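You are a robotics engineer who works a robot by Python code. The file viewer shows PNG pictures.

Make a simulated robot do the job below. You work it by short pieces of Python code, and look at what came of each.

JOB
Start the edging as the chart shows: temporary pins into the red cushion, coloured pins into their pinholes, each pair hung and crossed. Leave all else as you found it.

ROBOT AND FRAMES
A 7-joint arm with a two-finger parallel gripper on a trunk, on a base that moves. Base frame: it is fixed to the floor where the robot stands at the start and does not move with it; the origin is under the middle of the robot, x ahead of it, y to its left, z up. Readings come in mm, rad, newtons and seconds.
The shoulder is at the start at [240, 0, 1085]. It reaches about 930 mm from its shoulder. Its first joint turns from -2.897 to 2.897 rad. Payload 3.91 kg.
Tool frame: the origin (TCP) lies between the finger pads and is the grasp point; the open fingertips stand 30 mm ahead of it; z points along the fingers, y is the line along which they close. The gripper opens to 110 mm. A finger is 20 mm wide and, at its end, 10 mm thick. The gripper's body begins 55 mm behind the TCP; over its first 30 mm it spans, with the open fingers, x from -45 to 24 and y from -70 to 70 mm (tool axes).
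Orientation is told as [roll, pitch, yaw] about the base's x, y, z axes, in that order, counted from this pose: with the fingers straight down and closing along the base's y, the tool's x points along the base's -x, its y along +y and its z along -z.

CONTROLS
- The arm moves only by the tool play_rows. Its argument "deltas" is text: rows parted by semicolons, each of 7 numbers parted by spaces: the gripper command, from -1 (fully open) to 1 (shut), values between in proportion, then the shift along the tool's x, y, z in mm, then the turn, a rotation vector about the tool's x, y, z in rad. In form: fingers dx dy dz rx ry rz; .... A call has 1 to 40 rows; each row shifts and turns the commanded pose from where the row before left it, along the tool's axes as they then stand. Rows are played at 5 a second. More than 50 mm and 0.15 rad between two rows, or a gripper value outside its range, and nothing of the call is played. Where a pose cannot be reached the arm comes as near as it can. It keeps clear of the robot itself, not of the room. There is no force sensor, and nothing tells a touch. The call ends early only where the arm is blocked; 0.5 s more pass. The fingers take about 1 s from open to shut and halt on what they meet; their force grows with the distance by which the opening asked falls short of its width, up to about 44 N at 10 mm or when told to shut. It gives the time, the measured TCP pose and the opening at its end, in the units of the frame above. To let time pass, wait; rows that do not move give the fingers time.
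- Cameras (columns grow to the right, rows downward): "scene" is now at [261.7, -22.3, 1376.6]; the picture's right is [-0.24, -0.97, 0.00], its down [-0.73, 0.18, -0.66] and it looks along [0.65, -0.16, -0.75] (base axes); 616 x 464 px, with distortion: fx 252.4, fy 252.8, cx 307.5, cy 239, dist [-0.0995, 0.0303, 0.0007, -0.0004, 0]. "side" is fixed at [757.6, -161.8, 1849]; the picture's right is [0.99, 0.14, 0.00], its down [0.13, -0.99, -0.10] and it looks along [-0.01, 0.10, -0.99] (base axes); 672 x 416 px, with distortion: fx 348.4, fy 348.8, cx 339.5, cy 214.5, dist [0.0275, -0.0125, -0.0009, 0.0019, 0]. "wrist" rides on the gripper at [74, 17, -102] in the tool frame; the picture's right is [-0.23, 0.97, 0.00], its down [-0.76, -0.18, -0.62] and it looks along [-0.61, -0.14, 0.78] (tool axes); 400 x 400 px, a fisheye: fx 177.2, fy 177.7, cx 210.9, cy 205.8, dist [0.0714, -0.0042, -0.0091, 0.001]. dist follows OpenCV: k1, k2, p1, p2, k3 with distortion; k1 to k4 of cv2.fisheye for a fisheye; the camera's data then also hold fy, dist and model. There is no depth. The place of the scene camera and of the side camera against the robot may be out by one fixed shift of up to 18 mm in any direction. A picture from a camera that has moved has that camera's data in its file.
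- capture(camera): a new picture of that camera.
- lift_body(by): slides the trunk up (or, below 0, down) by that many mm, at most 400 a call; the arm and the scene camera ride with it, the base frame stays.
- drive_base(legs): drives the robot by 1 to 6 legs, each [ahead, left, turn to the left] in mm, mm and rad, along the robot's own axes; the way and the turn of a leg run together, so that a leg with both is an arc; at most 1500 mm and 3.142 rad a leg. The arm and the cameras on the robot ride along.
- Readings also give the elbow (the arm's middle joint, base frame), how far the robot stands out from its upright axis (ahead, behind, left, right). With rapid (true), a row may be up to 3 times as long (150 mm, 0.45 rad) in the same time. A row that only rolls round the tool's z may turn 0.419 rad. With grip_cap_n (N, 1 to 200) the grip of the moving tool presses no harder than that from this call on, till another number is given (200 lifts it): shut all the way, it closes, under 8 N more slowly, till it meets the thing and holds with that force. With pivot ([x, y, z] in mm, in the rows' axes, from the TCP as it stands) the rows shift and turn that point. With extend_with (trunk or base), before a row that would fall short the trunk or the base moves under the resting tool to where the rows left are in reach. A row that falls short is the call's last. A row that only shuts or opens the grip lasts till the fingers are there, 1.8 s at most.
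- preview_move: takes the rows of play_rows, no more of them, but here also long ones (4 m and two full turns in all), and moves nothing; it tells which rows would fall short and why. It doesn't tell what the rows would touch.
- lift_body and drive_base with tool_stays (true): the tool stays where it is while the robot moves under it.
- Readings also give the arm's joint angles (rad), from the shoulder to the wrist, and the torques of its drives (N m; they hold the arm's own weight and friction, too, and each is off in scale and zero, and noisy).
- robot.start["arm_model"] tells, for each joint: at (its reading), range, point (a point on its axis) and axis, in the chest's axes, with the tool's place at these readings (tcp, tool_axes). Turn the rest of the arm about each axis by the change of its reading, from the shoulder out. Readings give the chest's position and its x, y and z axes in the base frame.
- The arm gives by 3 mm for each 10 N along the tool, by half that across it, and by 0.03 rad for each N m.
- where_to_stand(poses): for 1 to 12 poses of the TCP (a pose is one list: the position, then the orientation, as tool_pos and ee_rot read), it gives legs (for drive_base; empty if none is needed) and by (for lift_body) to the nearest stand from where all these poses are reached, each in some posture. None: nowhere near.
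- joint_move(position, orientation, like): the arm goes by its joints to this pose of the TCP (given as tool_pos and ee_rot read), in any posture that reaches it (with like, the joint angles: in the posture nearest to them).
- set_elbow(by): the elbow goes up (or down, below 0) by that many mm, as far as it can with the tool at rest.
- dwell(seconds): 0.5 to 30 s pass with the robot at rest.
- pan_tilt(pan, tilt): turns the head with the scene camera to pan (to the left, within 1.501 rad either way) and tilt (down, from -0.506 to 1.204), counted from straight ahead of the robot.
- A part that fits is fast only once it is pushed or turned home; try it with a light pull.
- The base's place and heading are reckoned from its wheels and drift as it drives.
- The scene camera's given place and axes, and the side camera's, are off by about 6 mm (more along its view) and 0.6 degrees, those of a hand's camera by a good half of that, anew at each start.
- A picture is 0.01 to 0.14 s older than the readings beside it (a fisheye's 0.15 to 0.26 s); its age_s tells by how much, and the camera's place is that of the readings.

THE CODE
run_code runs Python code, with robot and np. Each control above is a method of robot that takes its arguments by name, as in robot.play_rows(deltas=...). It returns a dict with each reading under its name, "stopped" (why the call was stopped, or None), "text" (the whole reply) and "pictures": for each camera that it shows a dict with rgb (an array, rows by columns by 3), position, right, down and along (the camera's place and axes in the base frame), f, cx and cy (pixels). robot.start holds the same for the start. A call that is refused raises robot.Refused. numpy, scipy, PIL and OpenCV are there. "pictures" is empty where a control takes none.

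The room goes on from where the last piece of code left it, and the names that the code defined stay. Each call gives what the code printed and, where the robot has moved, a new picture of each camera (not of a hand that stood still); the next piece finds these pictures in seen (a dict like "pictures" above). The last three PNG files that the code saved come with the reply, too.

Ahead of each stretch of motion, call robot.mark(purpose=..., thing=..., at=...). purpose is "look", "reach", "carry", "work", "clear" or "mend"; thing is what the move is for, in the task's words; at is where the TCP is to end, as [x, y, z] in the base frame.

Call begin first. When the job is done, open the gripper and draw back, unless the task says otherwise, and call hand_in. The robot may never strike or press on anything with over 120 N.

Request:
begin()

```text
The code runs in /workdir/runs/start0.
time: 0.0
tool_pos: [465.6, 306.0, 1048.6]
ee_rot: [0.003, -0.001, 0.0]
grip_width: 109.9
joint angles: [0.178, 1.831, -1.229, 2.114, -1.168, 1.714, -1.131]
joint torques: [0.02, 11.44, 8.2, -2.98, -0.06, -0.01, -0.01]
elbow: [585.6, -27.7, 1189.6]
trunk travel left (down, up): [-600.0, 82.0]
robot x, y, heading: [-1.6, 3.3, 0.001]
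stands out: [659.0, 340.0, 376.0, 340.0]
chest position: [139.3, -0.5, 1085.0]
chest axes: [[1.0, 0.0, 0.0], [0.0, 1.0, 0.0], [0.0, 0.0, 1.0]]
head pan, tilt: [-0.239, 0.843]
at 0 s; pictures: scene, wrist, side
```

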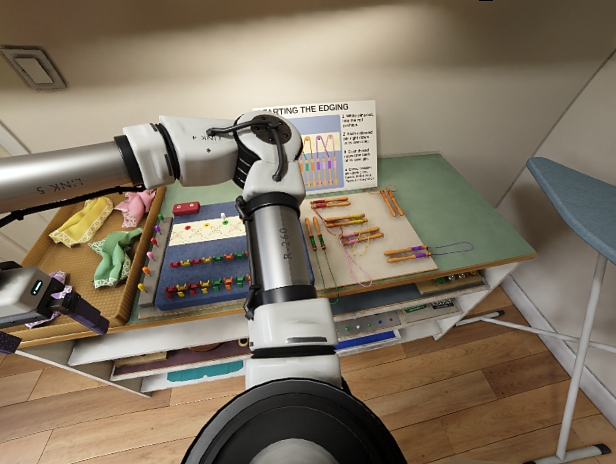

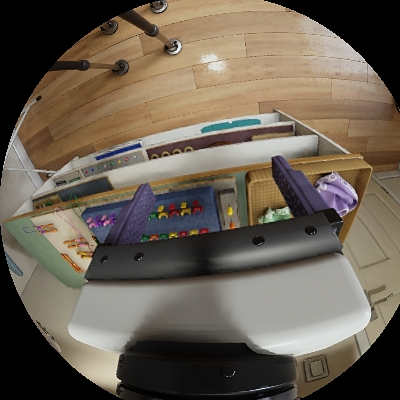

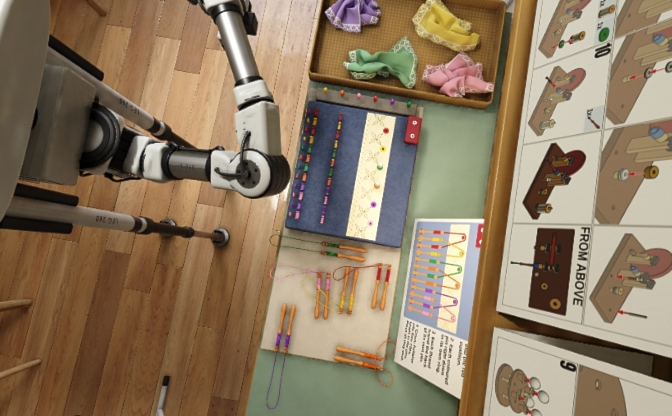

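```python
from PIL import Image
import cv2
print(robot.start.keys())
for k,v in robot.start['pictures'].items():
    print(k,{a:(b if a!='rgb' else b.shape) for a,b in v.items()})
print(robot.start['arm_model'])
def crop(p,box,s,name):
    im=Image.fromarray(p['rgb']).crop(box)
    im=im.resize((int(im.width*s),int(im.height*s)),Image.LANCZOS); im.save(name)
P=robot.start['pictures']
crop(P['scene'],(240,90,400,200),7,'a.png')
crop(P['side'],(260,70,500,260),5,'b.png')
crop(P['side'],(250,210,500,416),5,'c.png')
```

```text
dict_keys(['stopped', 'text', 'time', 'tool_pos', 'ee_rot', 'grip_width', 'joint angles', 'joint torques', 'elbow', 'trunk travel left (down, up)', 'robot x, y, heading', 'stands out', 'chest position', 'chest axes', 'head pan, tilt', 'pictures', 'arm_model'])
scene {'position': array([ 261.7,  -22.3, 1376.6]), 'right': array([-0.236 , -0.9717,  0.    ]), 'down': array([-0.7258,  0.1763, -0.6649]), 'along': array([ 0.6461, -0.1569, -0.7469]), 'f': 252.4, 'cx': 307.5, 'cy': 239.0, 'fy': 252.8, 'dist': array([-0.0995,  0.0303,  0.0007, -0.0004,  0.    ]), 'model': 'radial', 'age_s': 0.034, 'rgb': (464, 616, 3)}
wrist {'position': array([ 390.6,  321.6, 1151.5]), 'right': array([0.2267, 0.974 , 0.0016]), 'down': array([ 0.7614, -0.1783,  0.6233]), 'along': array([ 0.6073, -0.1401, -0.782 ]), 'f': 177.2, 'cx': 210.9, 'cy': 205.8, 'fy': 177.7, 'dist': array([ 0.0714, -0.0042, -0.0091,  0.001 ]), 'model': 'fisheye', 'age_s': 0.186, 'rgb': (400, 400, 3)}
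side {'position': array([ 757.6, -161.8, 1849. ]), 'right': array([0.9908, 0.1353, 0.    ]), 'down': array([ 0.1346, -0.9854, -0.104 ]), 'along': array([-0.0141,  0.103 , -0.9946]), 'f': 348.4, 'cx': 339.5, 'cy': 214.5, 'fy': 348.8, 'dist': array([ 0.0275, -0.0125, -0.0009,  0.0019,  0.    ]), 'model': 'radial', 'age_s': 0.045, 'rgb': (416, 672, 3)}
{'at': [0.17855, 1.83085, -1.22889, 2.11447, -1.1685, 1.71461, -1.1315], 'range': [[-2.86234, 2.86234], [-1.15192, 2.16421], [-2.56563, 2.56563], [0.03491, 2.56563], [-2.86234, 2.86234], [-2.00713, 2.00713], [-3.00197, 3.00197]], 'point': [[100.0, 0.0, 100.0], [100.0, 0.0, 0.0], [202.7, -18.5, 27.8], [445.3, -28.5, 104.0], [427.0, 86.6, 134.3], [323.8, 305.8, 169.6], [323.8, 305.9, 99.6]], 'axis': [[0.0, 0.0, -1.0], [-0.1776, -0.9841, 0.0], [0.951, -0.1716, 0.2571], [-0.2979, -0.2869, 0.9105], [-0.4213, 0.8954, 0.1442], [-0.9048, -0.4258, -0.0002], [-0.0002, 0.0009, -1.0]], 'slides': [False, False, False, False, False, False, False], 'tcp': [323.8, 306.0, -35.4], 'tool_axes': [[-1.0, -0.0005, 0.0002], [-0.0005, 1.0, 0.0009], [-0.0002, 0.0009, -1.0]]}
at 0 s; pictures: a.png, b.png, c.png
```

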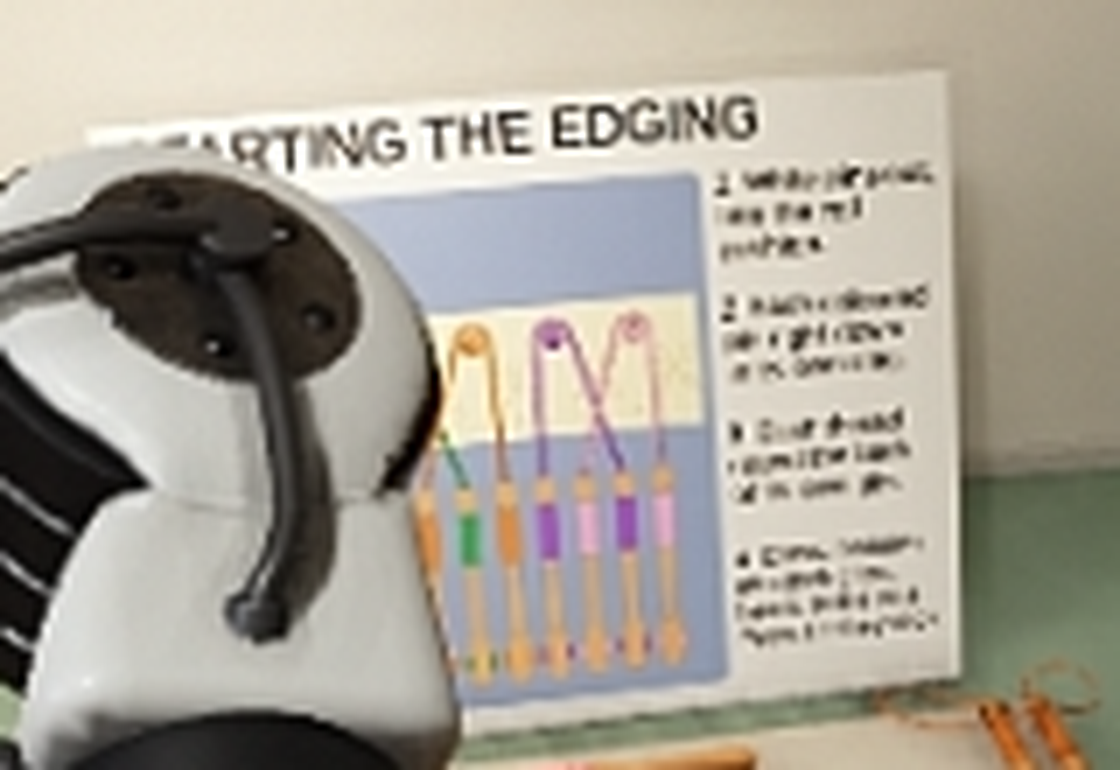

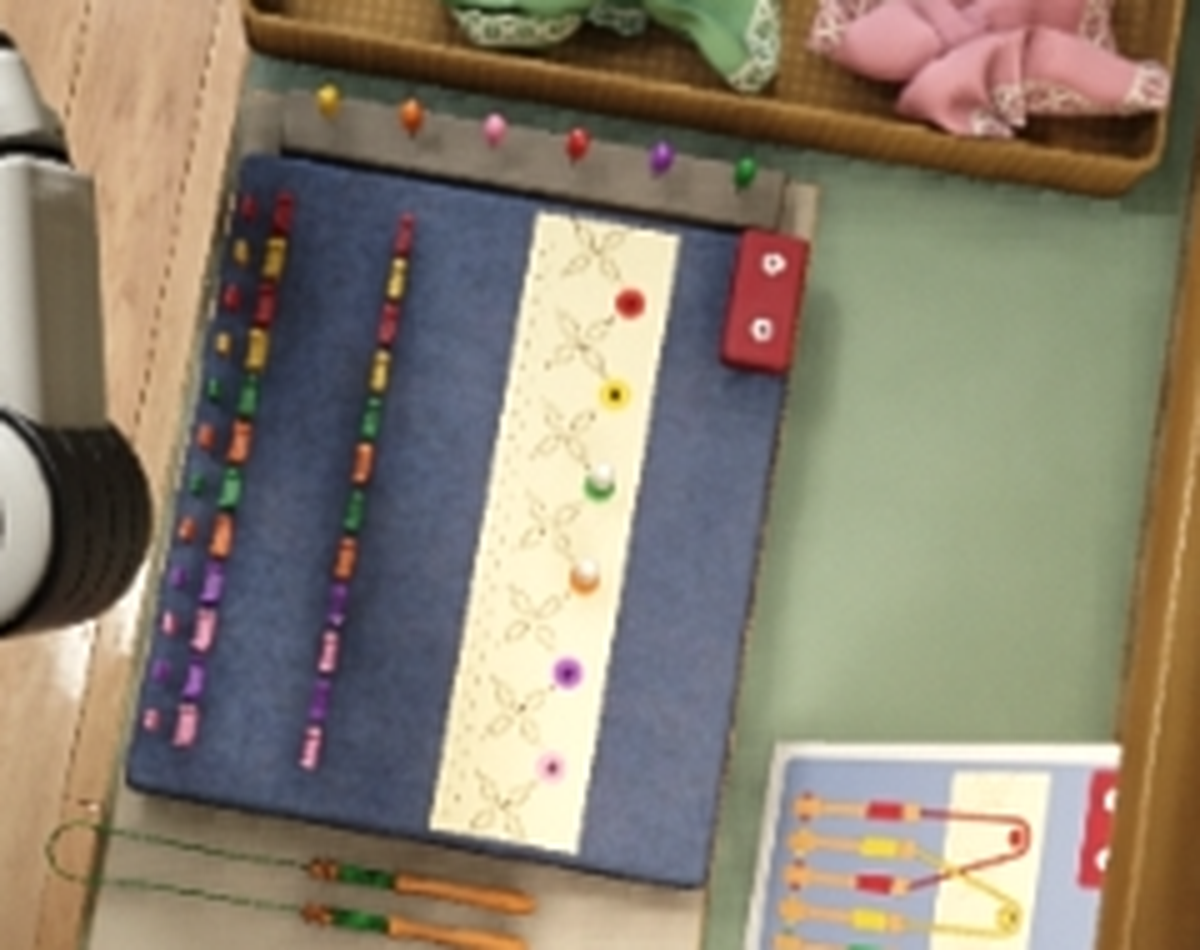

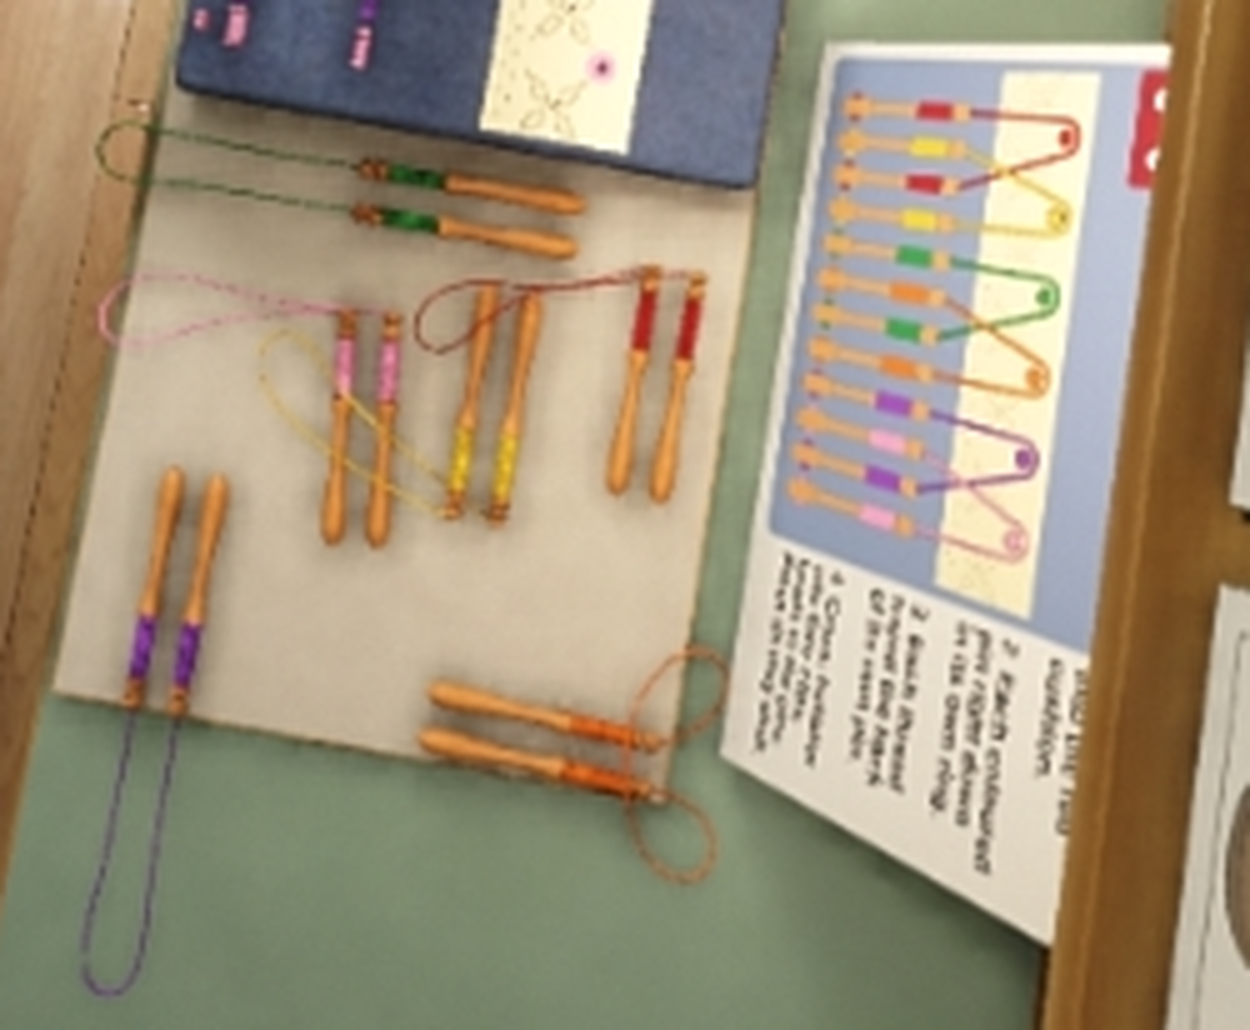

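```python
import time
def cap(cam,n=1):
    ims=[]
    for i in range(n):
        r=robot.capture(camera=cam); p=r['pictures'][cam]; ims.append(p['rgb'].astype(float))
    p=dict(p); p['rgb']=np.clip(np.mean(ims,0),0,255).astype(np.uint8); return p
t=time.time()
S0=cap('side',8); C0=cap('scene',8)
print(time.time()-t)
im=Image.fromarray(S0['rgb']).crop((385,210,495,405)).rotate(90,expand=True); im.resize((im.width*7,im.height*7),Image.BICUBIC).save('a.png')
crop(C0,(130,180,270,330),8,'b.png')
crop(C0,(295,175,485,305),7,'c.png')
print(robot.capture(camera='side')['text'])
```

```text
14.936021327972412
taken
at 0 s; pictures: a.png, b.png, c.png
```

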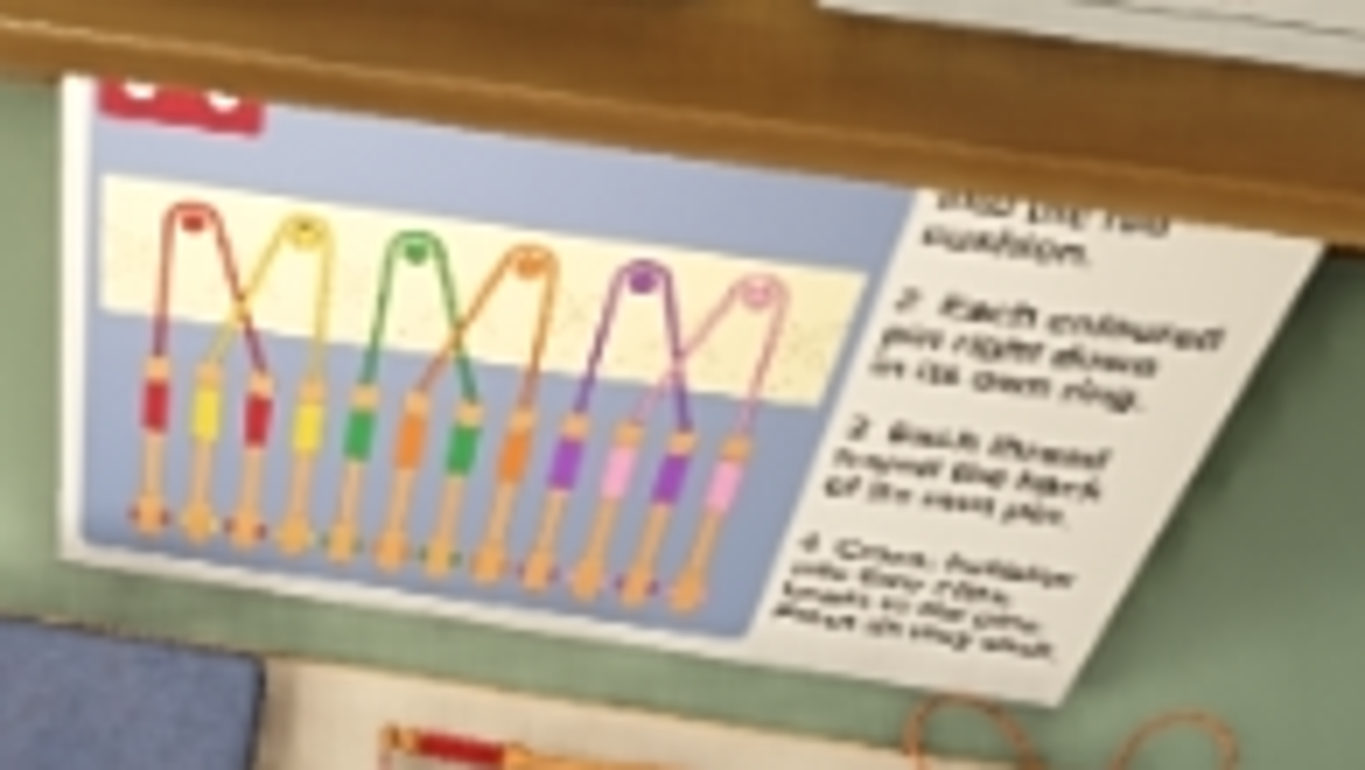

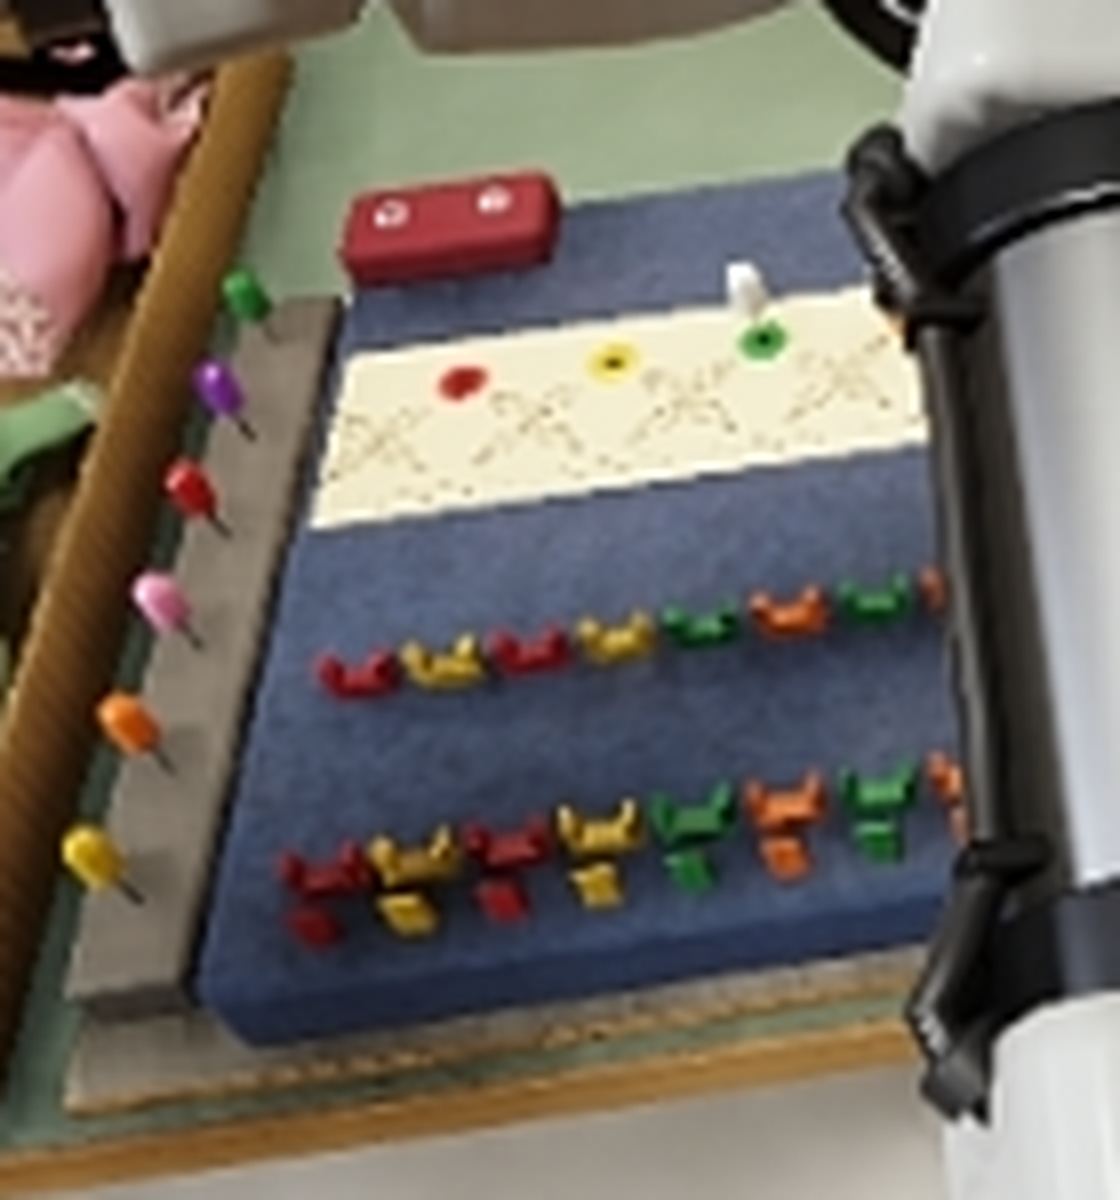

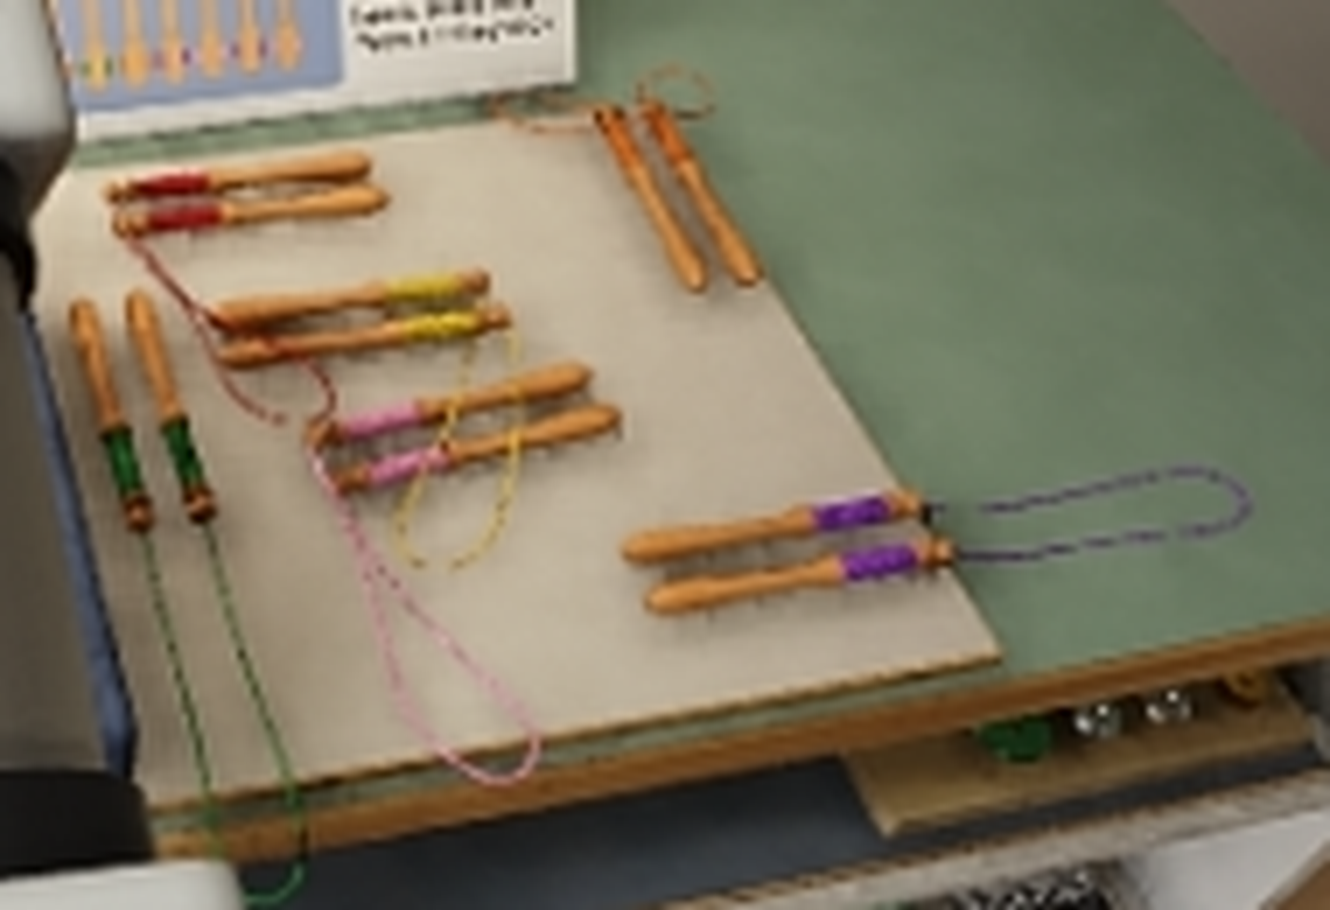

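```python
from scipy.spatial.transform import Rotation as Rot
from scipy.optimize import least_squares
np.set_printoptions(precision=2,suppress=True,linewidth=160)
def Kmat(p): return np.array([[p['f'],0,p['cx']],[0,p['fy'],p['cy']],[0,0,1.]])
def Rcam(p):
    M=np.array([p['right'],p['down'],p['along']],float).T
    u,s,vt=np.linalg.svd(M); return u@vt
def ray(p,uv):
    uv=np.array(uv,float).reshape(1,1,2)
    if p['model']=='fisheye':
        n=cv2.fisheye.undistortPoints(uv,Kmat(p),np.array(p['dist'],float))[0,0]
    else:
        n=cv2.undistortPointsIter(uv,Kmat(p),np.array(p['dist'],float),None,None,(3,100,1e-9))[0,0]
    d=Rcam(p)@np.array([n[0],n[1],1.]); return np.array(p['position'],float),d/np.linalg.norm(d)
def proj(p,X):
    X=np.array(X,float); one=X.ndim==1
    Xc=(X.reshape(-1,3)-p['position'])@Rcam(p)
    if p['model']=='fisheye':
        r=np.hypot(Xc[:,0],Xc[:,1]); th=np.arctan2(r,Xc[:,2]); k=p['dist']
        td=th*(1+k[0]*th**2+k[1]*th**4+k[2]*th**6+k[3]*th**8); s=td/np.maximum(r,1e-9)
        uv=np.c_[p['f']*Xc[:,0]*s+p['cx'],p['fy']*Xc[:,1]*s+p['cy']]
    else:
        x=Xc[:,0]/Xc[:,2];y=Xc[:,1]/Xc[:,2];k=p['dist'];r2=x*x+y*y
        f=1+k[0]*r2+k[1]*r2**2+k[4]*r2**3
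        uv=np.c_[p['f']*(x*f+2*k[2]*x*y+k[3]*(r2+2*x*x))+p['cx'],p['fy']*(y*f+k[2]*(r2+2*y*y)+2*k[3]*x*y)+p['cy']]
    return uv[0] if one else uv
def tri(obs):
    A=np.zeros((3,3));b=np.zeros(3)
    rs=[ray(p,uv) for p,uv in obs]
    for o,d in rs:
        M=np.eye(3)-np.outer(d,d);A+=M;b+=M@o
    X=np.linalg.solve(A,b)
    return X,[round(float(np.linalg.norm((np.eye(3)-np.outer(d,d))@(X-o))),1) for o,d in rs]
def onz(p,uv,z):
    o,d=ray(p,uv); return o+d*(z-o[2])/d[2]
def unc(box,s,x,y): return (box[0]+(x+.5)/s-.5,box[1]+(y+.5)/s-.5)
sb=lambda x,y:unc((260,70),5,x,y); sc=lambda x,y:unc((250,210),5,x,y)
cb=lambda x,y:unc((130,180),8,x,y); cc=lambda x,y:unc((295,175),7,x,y)
pts={'ring red':(sb(630,303),cb(463,382)),'ring yel':(sb(614,395),cb(613,362)),'ring grn':(sb(599,487),cb(764,341)),
'cush1':(sb(773,263),cb(392,213)),'cush2':(sb(762,329),cb(494,200)),'white1':(sb(602,474),cb(744,283)),
'pin y':(sb(328,99),cb(92,857)),'pin o':(sb(411,115),cb(128,722)),'pin pk':(sb(494,128),cb(161,600)),'pin r':(sb(577,143),cb(190,488)),'pin pu':(sb(660,157),cb(219,387)),'pin g':(sb(744,171),cb(245,295)),
'paper c1':(sb(538,212),cb(310,528)),'paper c2':(sb(680,237),cb(345,357)),
'clipA1':(sb(405,233),cb(358,676)),'clipA4':(sb(380,371),cb(616,640)),'clipB1':(sb(283,212),cb(322,876)),'clipB4':(sb(256,349),cb(598,828)),'stop4':(sb(223,343),cb(596,884)),
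'mat corner':(sc(55,692),cc(1000,658)),'pur tail1':(sc(175,468),cc(647,600)),'pur tail2':(sc(218,477),cc(624,549)),'red tail1':(sc(618,492),cc(387,198)),'red tail2':(sc(660,500),cc(372,162)),
'gr head1':(sc(362,168),cc(141,526)),'gr head2':(sc(354,212),cc(203,518)),'gr loop':(sc(99,150),cc(270,902)),'pk loop':(sc(102,320),cc(503,782)),'pur loop':(sc(108,994),cc(1250,500)),'y loop':(sc(272,338),cc(425,568))}
for k,(a,b) in pts.items(): print(k,*tri([(S0,a),(C0,b)]))
```

```text
ring red [843.98 204.25 853.34] [1.8, 1.8]
ring yel [841.57 148.72 852.58] [1.5, 1.5]
ring grn [839.72  93.08 851.99] [1.8, 1.8]
cush1 [920.18 229.55 877.2 ] [1.8, 1.8]
cush2 [918.58 190.44 876.54] [1.8, 1.8]
white1 [837.91  92.84 883.09] [1.7, 1.7]
pin y [651.9  299.52 862.68] [1.5, 1.5]
pin o [701.62 296.45 863.34] [1.2, 1.2]
pin pk [751.05 294.2  864.23] [1.7, 1.7]
pin r [800.32 291.41 865.59] [1.3, 1.3]
pin pu [849.35 288.76 866.44] [1.5, 1.5]
pin g [898.8  286.61 866.72] [1.6, 1.6]
paper c1 [783.39 252.6  852.72] [1.2, 1.2]
paper c2 [868.09 248.87 853.84] [0.5, 0.5]
clipA1 [707.58 226.45 858.5 ] [1.9, 1.9]
clipA4 [704.17 143.05 856.99] [1.7, 1.7]
clipB1 [634.39 230.91 855.51] [1.5, 1.5]
clipB4 [630.72 146.22 858.53] [1.3, 1.3]
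stop4 [611.1  146.83 858.37] [1.7, 1.7]
mat corner [ 566.12 -472.84  799.22] [3.3, 3.3]
pur tail1 [ 618.57 -335.08  814.97] [2.7, 2.7]
pur tail2 [ 644.2  -336.63  815.87] [2.8, 2.8]
red tail1 [ 874.5  -315.49  816.12] [4.8, 4.8]
red tail2 [ 898.68 -316.11  819.37] [4.8, 4.8]
gr head1 [ 702.6  -148.37  815.88] [2.2, 2.2]
gr head2 [ 701.45 -174.54  814.86] [2.2, 2.2]
gr loop [ 541.55 -157.23  787.62] [0.6, 0.6]
pk loop [ 561.79 -255.82  799.36] [0.2, 0.2]
pur loop [ 618.93 -638.74  791.11] [7.1, 7.1]
y loop [ 662.29 -256.31  805.55] [4.3, 4.3]
at 0 s; pictures: none, as the robot has not moved
```

```python
R0=np.diag([-1.,1,-1])
def Rof(rpy): return Rot.from_euler('xyz',rpy).as_matrix()@R0
def rpyof(R): return Rot.from_matrix(R@R0.T).as_euler('xyz')
AM=robot.start['arm_model']
def fk(q,chest=np.array([139.3,-0.5,1085.])):
    R=np.eye(3);t=np.zeros(3);pts=[]
    for i in range(7):
        a=np.array(AM['axis'][i]);p=np.array(AM['point'][i])
        pts.append(R@p+t+chest)
        Ri=Rot.from_rotvec(a/np.linalg.norm(a)*(q[i]-AM['at'][i])).as_matrix()
        t=R@(p-Ri@p)+t;R=R@Ri
    return R@np.array(AM['tcp'])+t+chest,R@np.array(AM['tool_axes']).T,np.array(pts)
print(fk(AM['at']))
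print(fk(np.zeros(7)))
poses=[[919,230,910,0,0,0],[652,300,885,0,0,0],[899,287,890,0,0,0],[840,-480,835,0,0,0],[620,-390,835,0,0,-1.57],[660,-82,885,0,0,0],[670,226,885,0,0,0],[890,-260,835,0,0,1.57],[900,150,1050,0,0,0]]
r=robot.where_to_stand(poses=poses); print(r)
for k,uv in {'rimL':(250,45),'rimR':(1130,192)}.items(): print(k,[onz(S0,sb(*uv),z) for z in (800,850)])
Image.fromarray(S0['rgb']).resize((1344,832),Image.BICUBIC).save('a.png')
Image.fromarray(C0['rgb']).resize((1232,928),Image.BICUBIC).save('b.png')
W0=cap('wrist',4); Image.fromarray(W0['rgb']).resize((1200,1200),Image.BICUBIC).save('c.png')
```

```text
(array([ 463.1,  305.5, 1049.6]), array([[-1., -0., -0.],
       [-0.,  1.,  0.],
       [ 0.,  0., -1.]]), array([[ 239.3,   -0.5, 1185. ],
       [ 239.3,   -0.5, 1085. ],
       [ 342. ,  -19. , 1112.8],
       [ 584.6,  -29. , 1189. ],
       [ 566.3,   86.1, 1219.3],
       [ 463.1,  305.3, 1254.6],
       [ 463.1,  305.4, 1184.6]]))
(array([239.28,  -0.45, 160.01]), array([[-1., -0., -0.],
       [-0.,  1.,  0.],
       [ 0.,  0., -1.]]), array([[ 239.3 ,   -0.5 , 1185.  ],
       [ 239.3 ,   -0.5 , 1085.  ],
       [ 239.33,   -0.47,  977.01],
       [ 274.6 ,   -0.43,  724.98],
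       [ 239.31,   -0.45,  609.85],
       [ 239.3 ,   -0.47,  365.01],
       [ 239.27,   -0.44,  295.01]]))
{'stopped': None, 'text': 'legs: [[150.0, 0.0, 0.0]]\nby: 0.0', 'legs': [[150.0, 0.0, 0.0]], 'by': 0.0, 'pictures': {}}
rimL [array([591.36, 358.76, 800.  ]), array([599.28, 333.95, 850.  ])]
rimR [array([1146.09,  336.31,  800.  ]), array([1127.57,  312.57,  850.  ])]
at 0 s; pictures: scene, wrist, side, a.png, b.png, c.png
```

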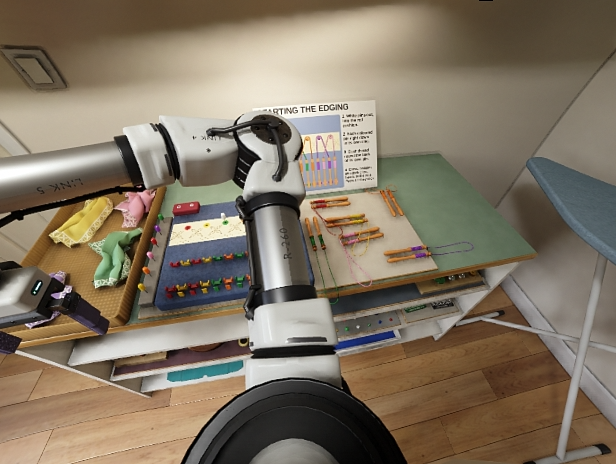

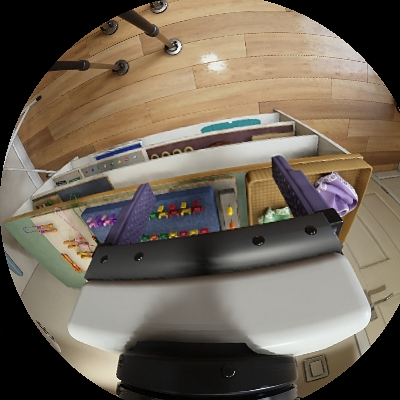

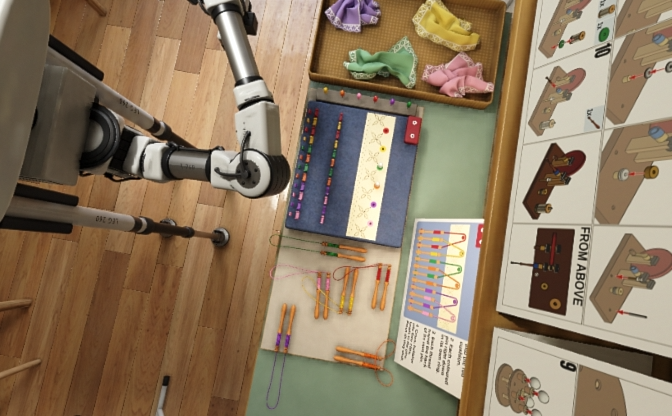

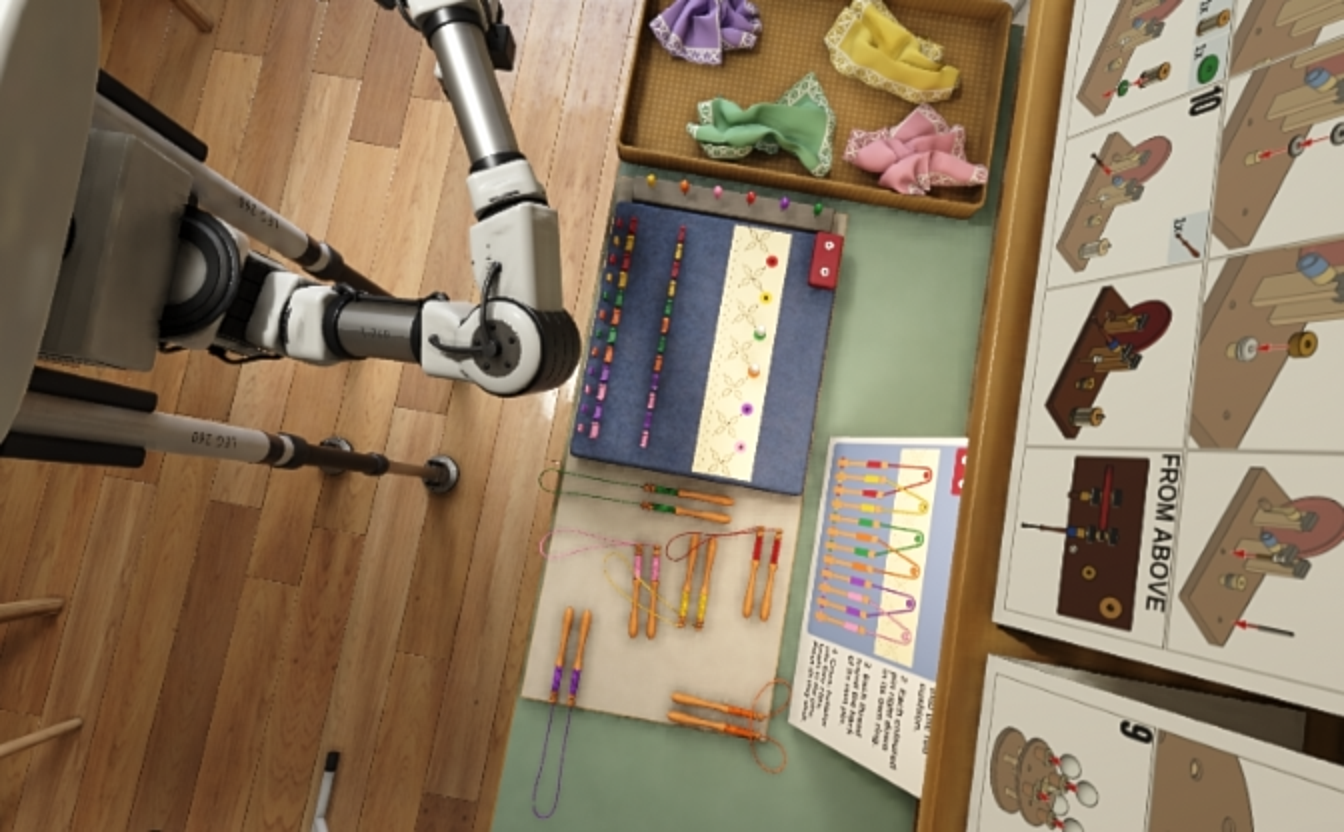

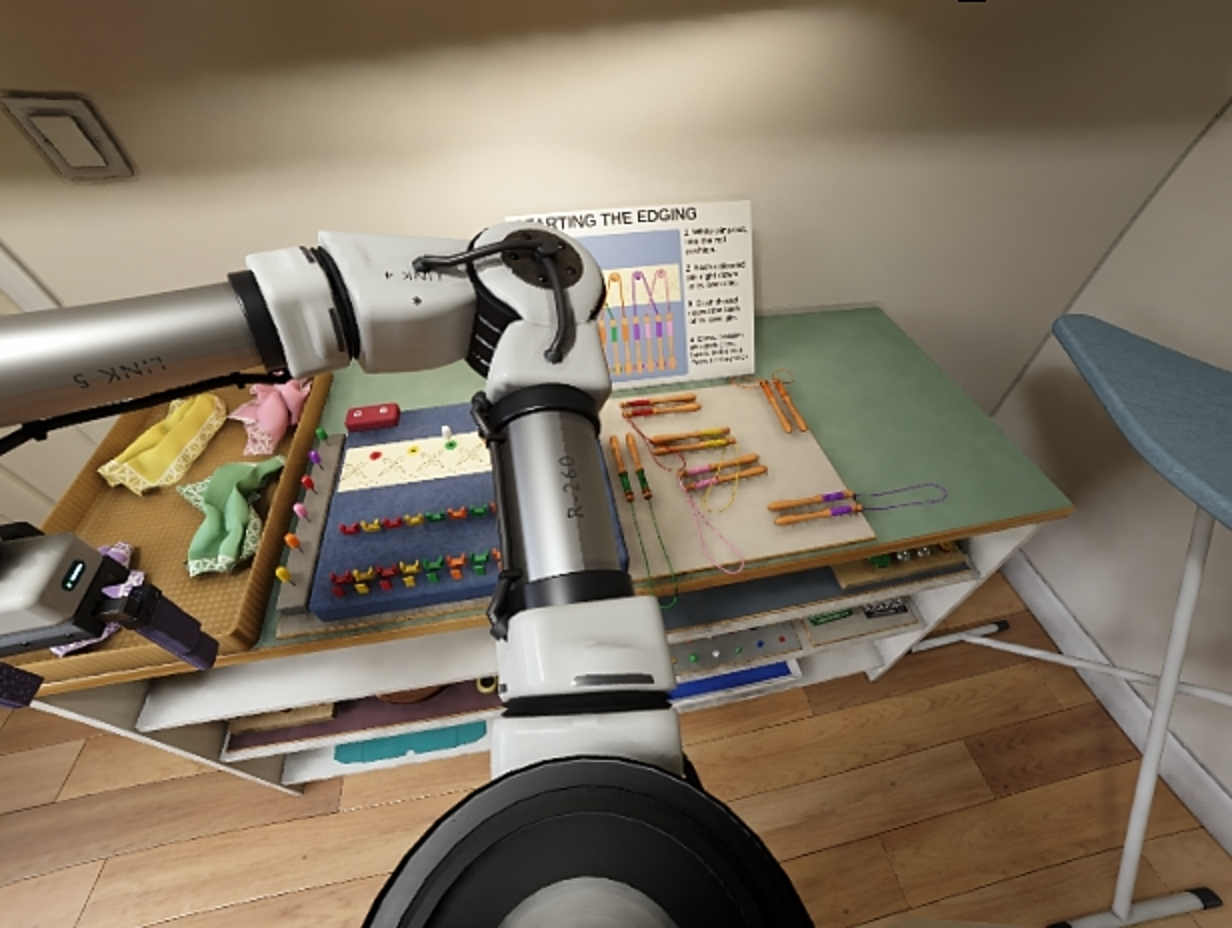

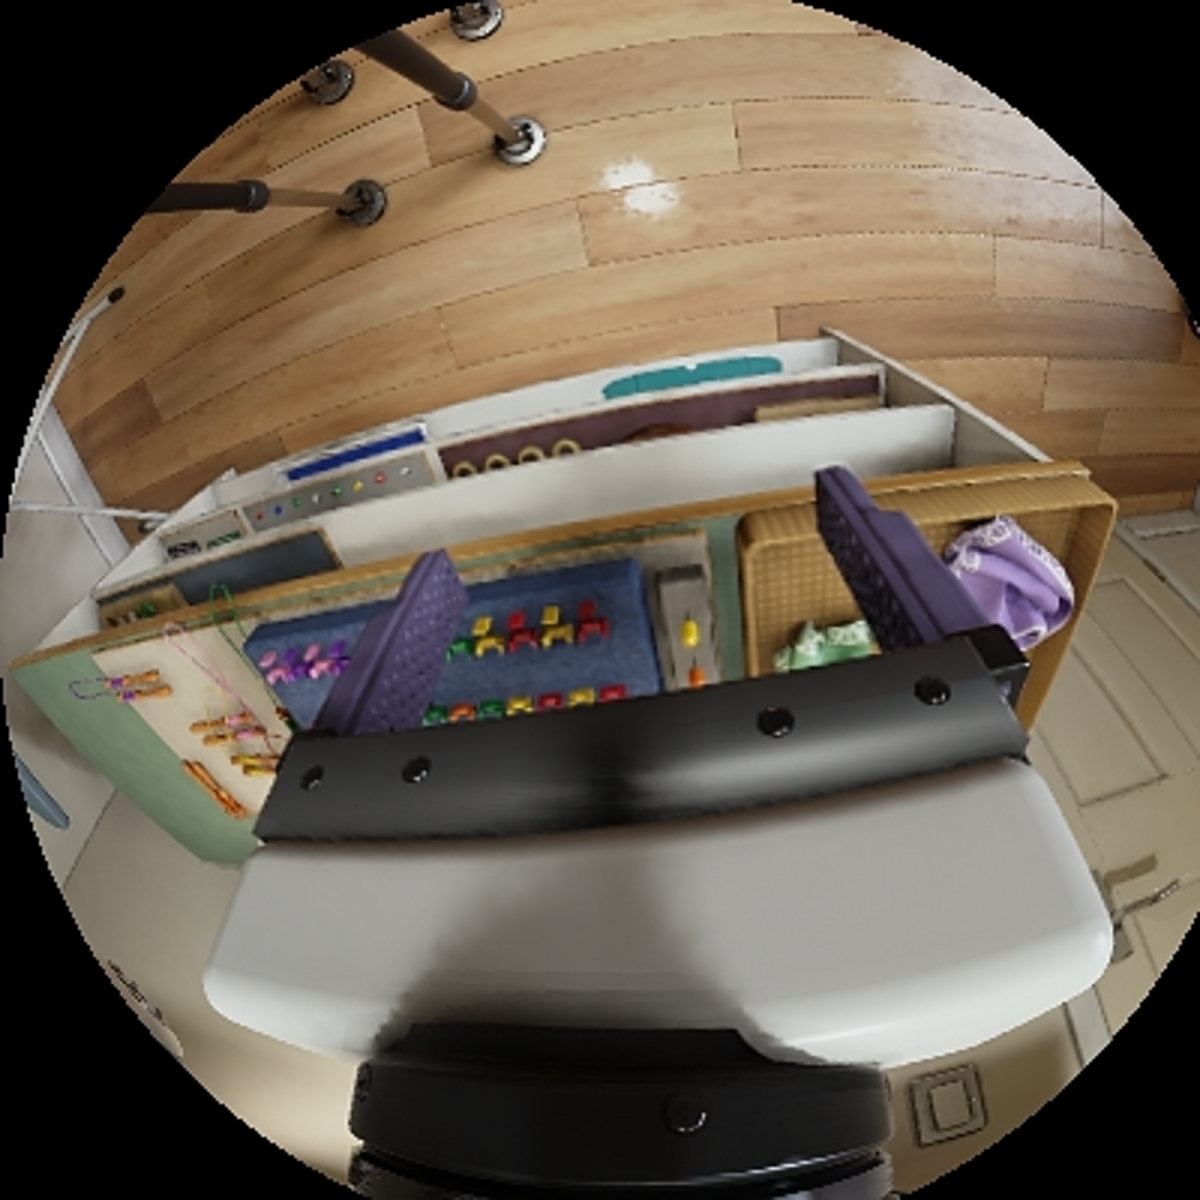

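```python
LOG=[]
def show(r):
    print({k:r[k] for k in ('stopped','time','tool_pos','ee_rot','grip_width','joint angles','elbow','chest position') if k in r})
robot.mark(purpose='reach',thing='temporary pins on the lace pillow',at=[575,256,1049])
r=robot.drive_base(legs=[[110,-50,0]]); print(r['text'])
r=robot.pan_tilt(pan=-0.05,tilt=0.55); print(r['text']); LAST=r
```

```text
time: 1.6
tool_pos: [579.3, 253.0, 1048.8]
ee_rot: [0.003, -0.001, -0.002]
grip_width: 109.9
joint angles: [0.178, 1.831, -1.229, 2.115, -1.169, 1.714, -1.131]
joint torques: [-0.05, 11.66, 8.29, -3.03, -0.02, -0.03, -0.03]
elbow: [699.4, -80.3, 1189.0]
trunk travel left (down, up): [-600.0, 82.0]
robot x, y, heading: [112.0, -50.8, 0.001]
stands out: [659.0, 340.0, 376.0, 340.0]
chest position: [254.7, -50.5, 1084.5]
chest axes: [[1.0, -0.0017, -0.0004], [0.0017, 1.0, -0.0001], [0.0004, 0.0001, 1.0]]
head pan, tilt: [-0.239, 0.843]
time: 2.8
tool_pos: [579.6, 252.7, 1049.0]
ee_rot: [0.003, -0.001, -0.002]
grip_width: 109.9
joint angles: [0.178, 1.831, -1.229, 2.114, -1.168, 1.714, -1.131]
joint torques: [-0.01, 11.37, 8.26, -3.02, -0.04, -0.03, 0.0]
elbow: [697.9, -81.6, 1191.1]
trunk travel left (down, up): [-600.0, 82.0]
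robot x, y, heading: [112.5, -51.1, 0.001]
stands out: [659.0, 340.0, 376.0, 340.0]
chest position: [255.0, -50.7, 1084.6]
chest axes: [[1.0, -0.0017, 0.0], [0.0017, 1.0, 0.0], [0.0, 0.0, 1.0]]
head pan, tilt: [-0.051, 0.55]
at 3 s; pictures: scene, wrist, side
```

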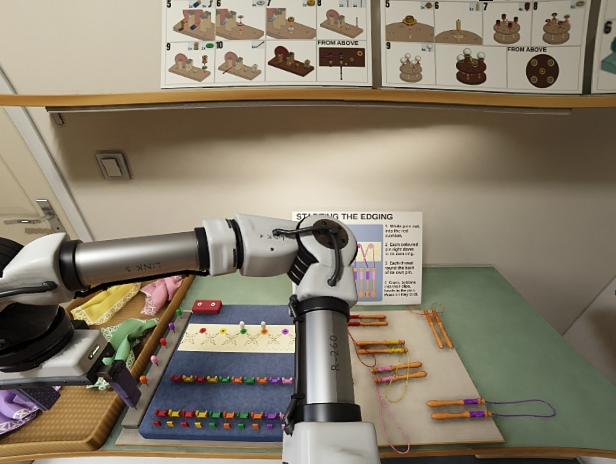

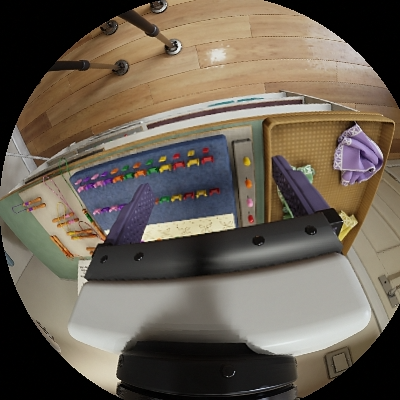

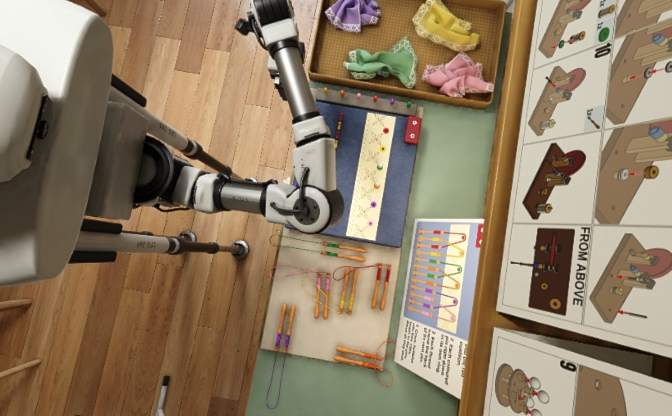

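```python
C1=cap('scene',6); W1=cap('wrist',4); S1=cap('side',2)
print({a:b for a,b in C1.items() if a!='rgb'}); print({a:b for a,b in W1.items() if a!='rgb'})
crop(C1,(335,205,430,315),11,'a.png')
crop(C1,(110,290,310,450),6,'b.png')
crop(W1,(60,110,290,260),6,'c.png')
# shelf edge
for z in (1340,1370,1400,1430): print(z,onz(S0,(497,150),z),onz(S0,(480,300),z),proj(C1,onz(S0,(497,150),z)))
print(ray(C1,(300,100)),ray(C1,(300,89)),ray(C1,(300,108)))
```

```text
{'position': array([ 394.7,  -57.2, 1406.8]), 'right': array([-0.05, -1.  ,  0.  ]), 'down': array([-0.52,  0.03, -0.85]), 'along': array([ 0.85, -0.04, -0.52]), 'f': 252.4, 'cx': 307.5, 'cy': 239.0, 'fy': 252.8, 'dist': array([-0.1 ,  0.03,  0.  , -0.  ,  0.  ]), 'model': 'radial', 'age_s': 0.039}
{'position': array([ 505.8,  269.3, 1151. ]), 'right': array([0.23, 0.97, 0.  ]), 'down': array([ 0.76, -0.18,  0.62]), 'along': array([ 0.61, -0.14, -0.78]), 'f': 177.2, 'cx': 210.9, 'cy': 205.8, 'fy': 177.7, 'dist': array([ 0.07, -0.  , -0.01,  0.  ]), 'model': 'fisheye', 'age_s': 0.157}
1340 [ 969.05   17.83 1340.  ] [ 964.85 -203.22 1340.  ] [257.76 124.89]
1370 [ 956.59    7.24 1370.  ] [ 952.63 -200.78 1370.  ] [260.98 109.93]
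1400 [ 944.12   -3.34 1400.  ] [ 940.42 -198.34 1400.  ] [264.55  93.59]
1430 [ 931.66  -13.93 1430.  ] [ 928.2 -195.9 1430. ] [268.5   75.67]
(array([ 394.7,  -57.2, 1406.8]), array([ 1.  , -0.03, -0.03])) (array([ 394.7,  -57.2, 1406.8]), array([ 1.  , -0.03,  0.  ])) (array([ 394.7,  -57.2, 1406.8]), array([ 1.  , -0.03, -0.06]))
at 3 s; pictures: a.png, b.png, c.png
```

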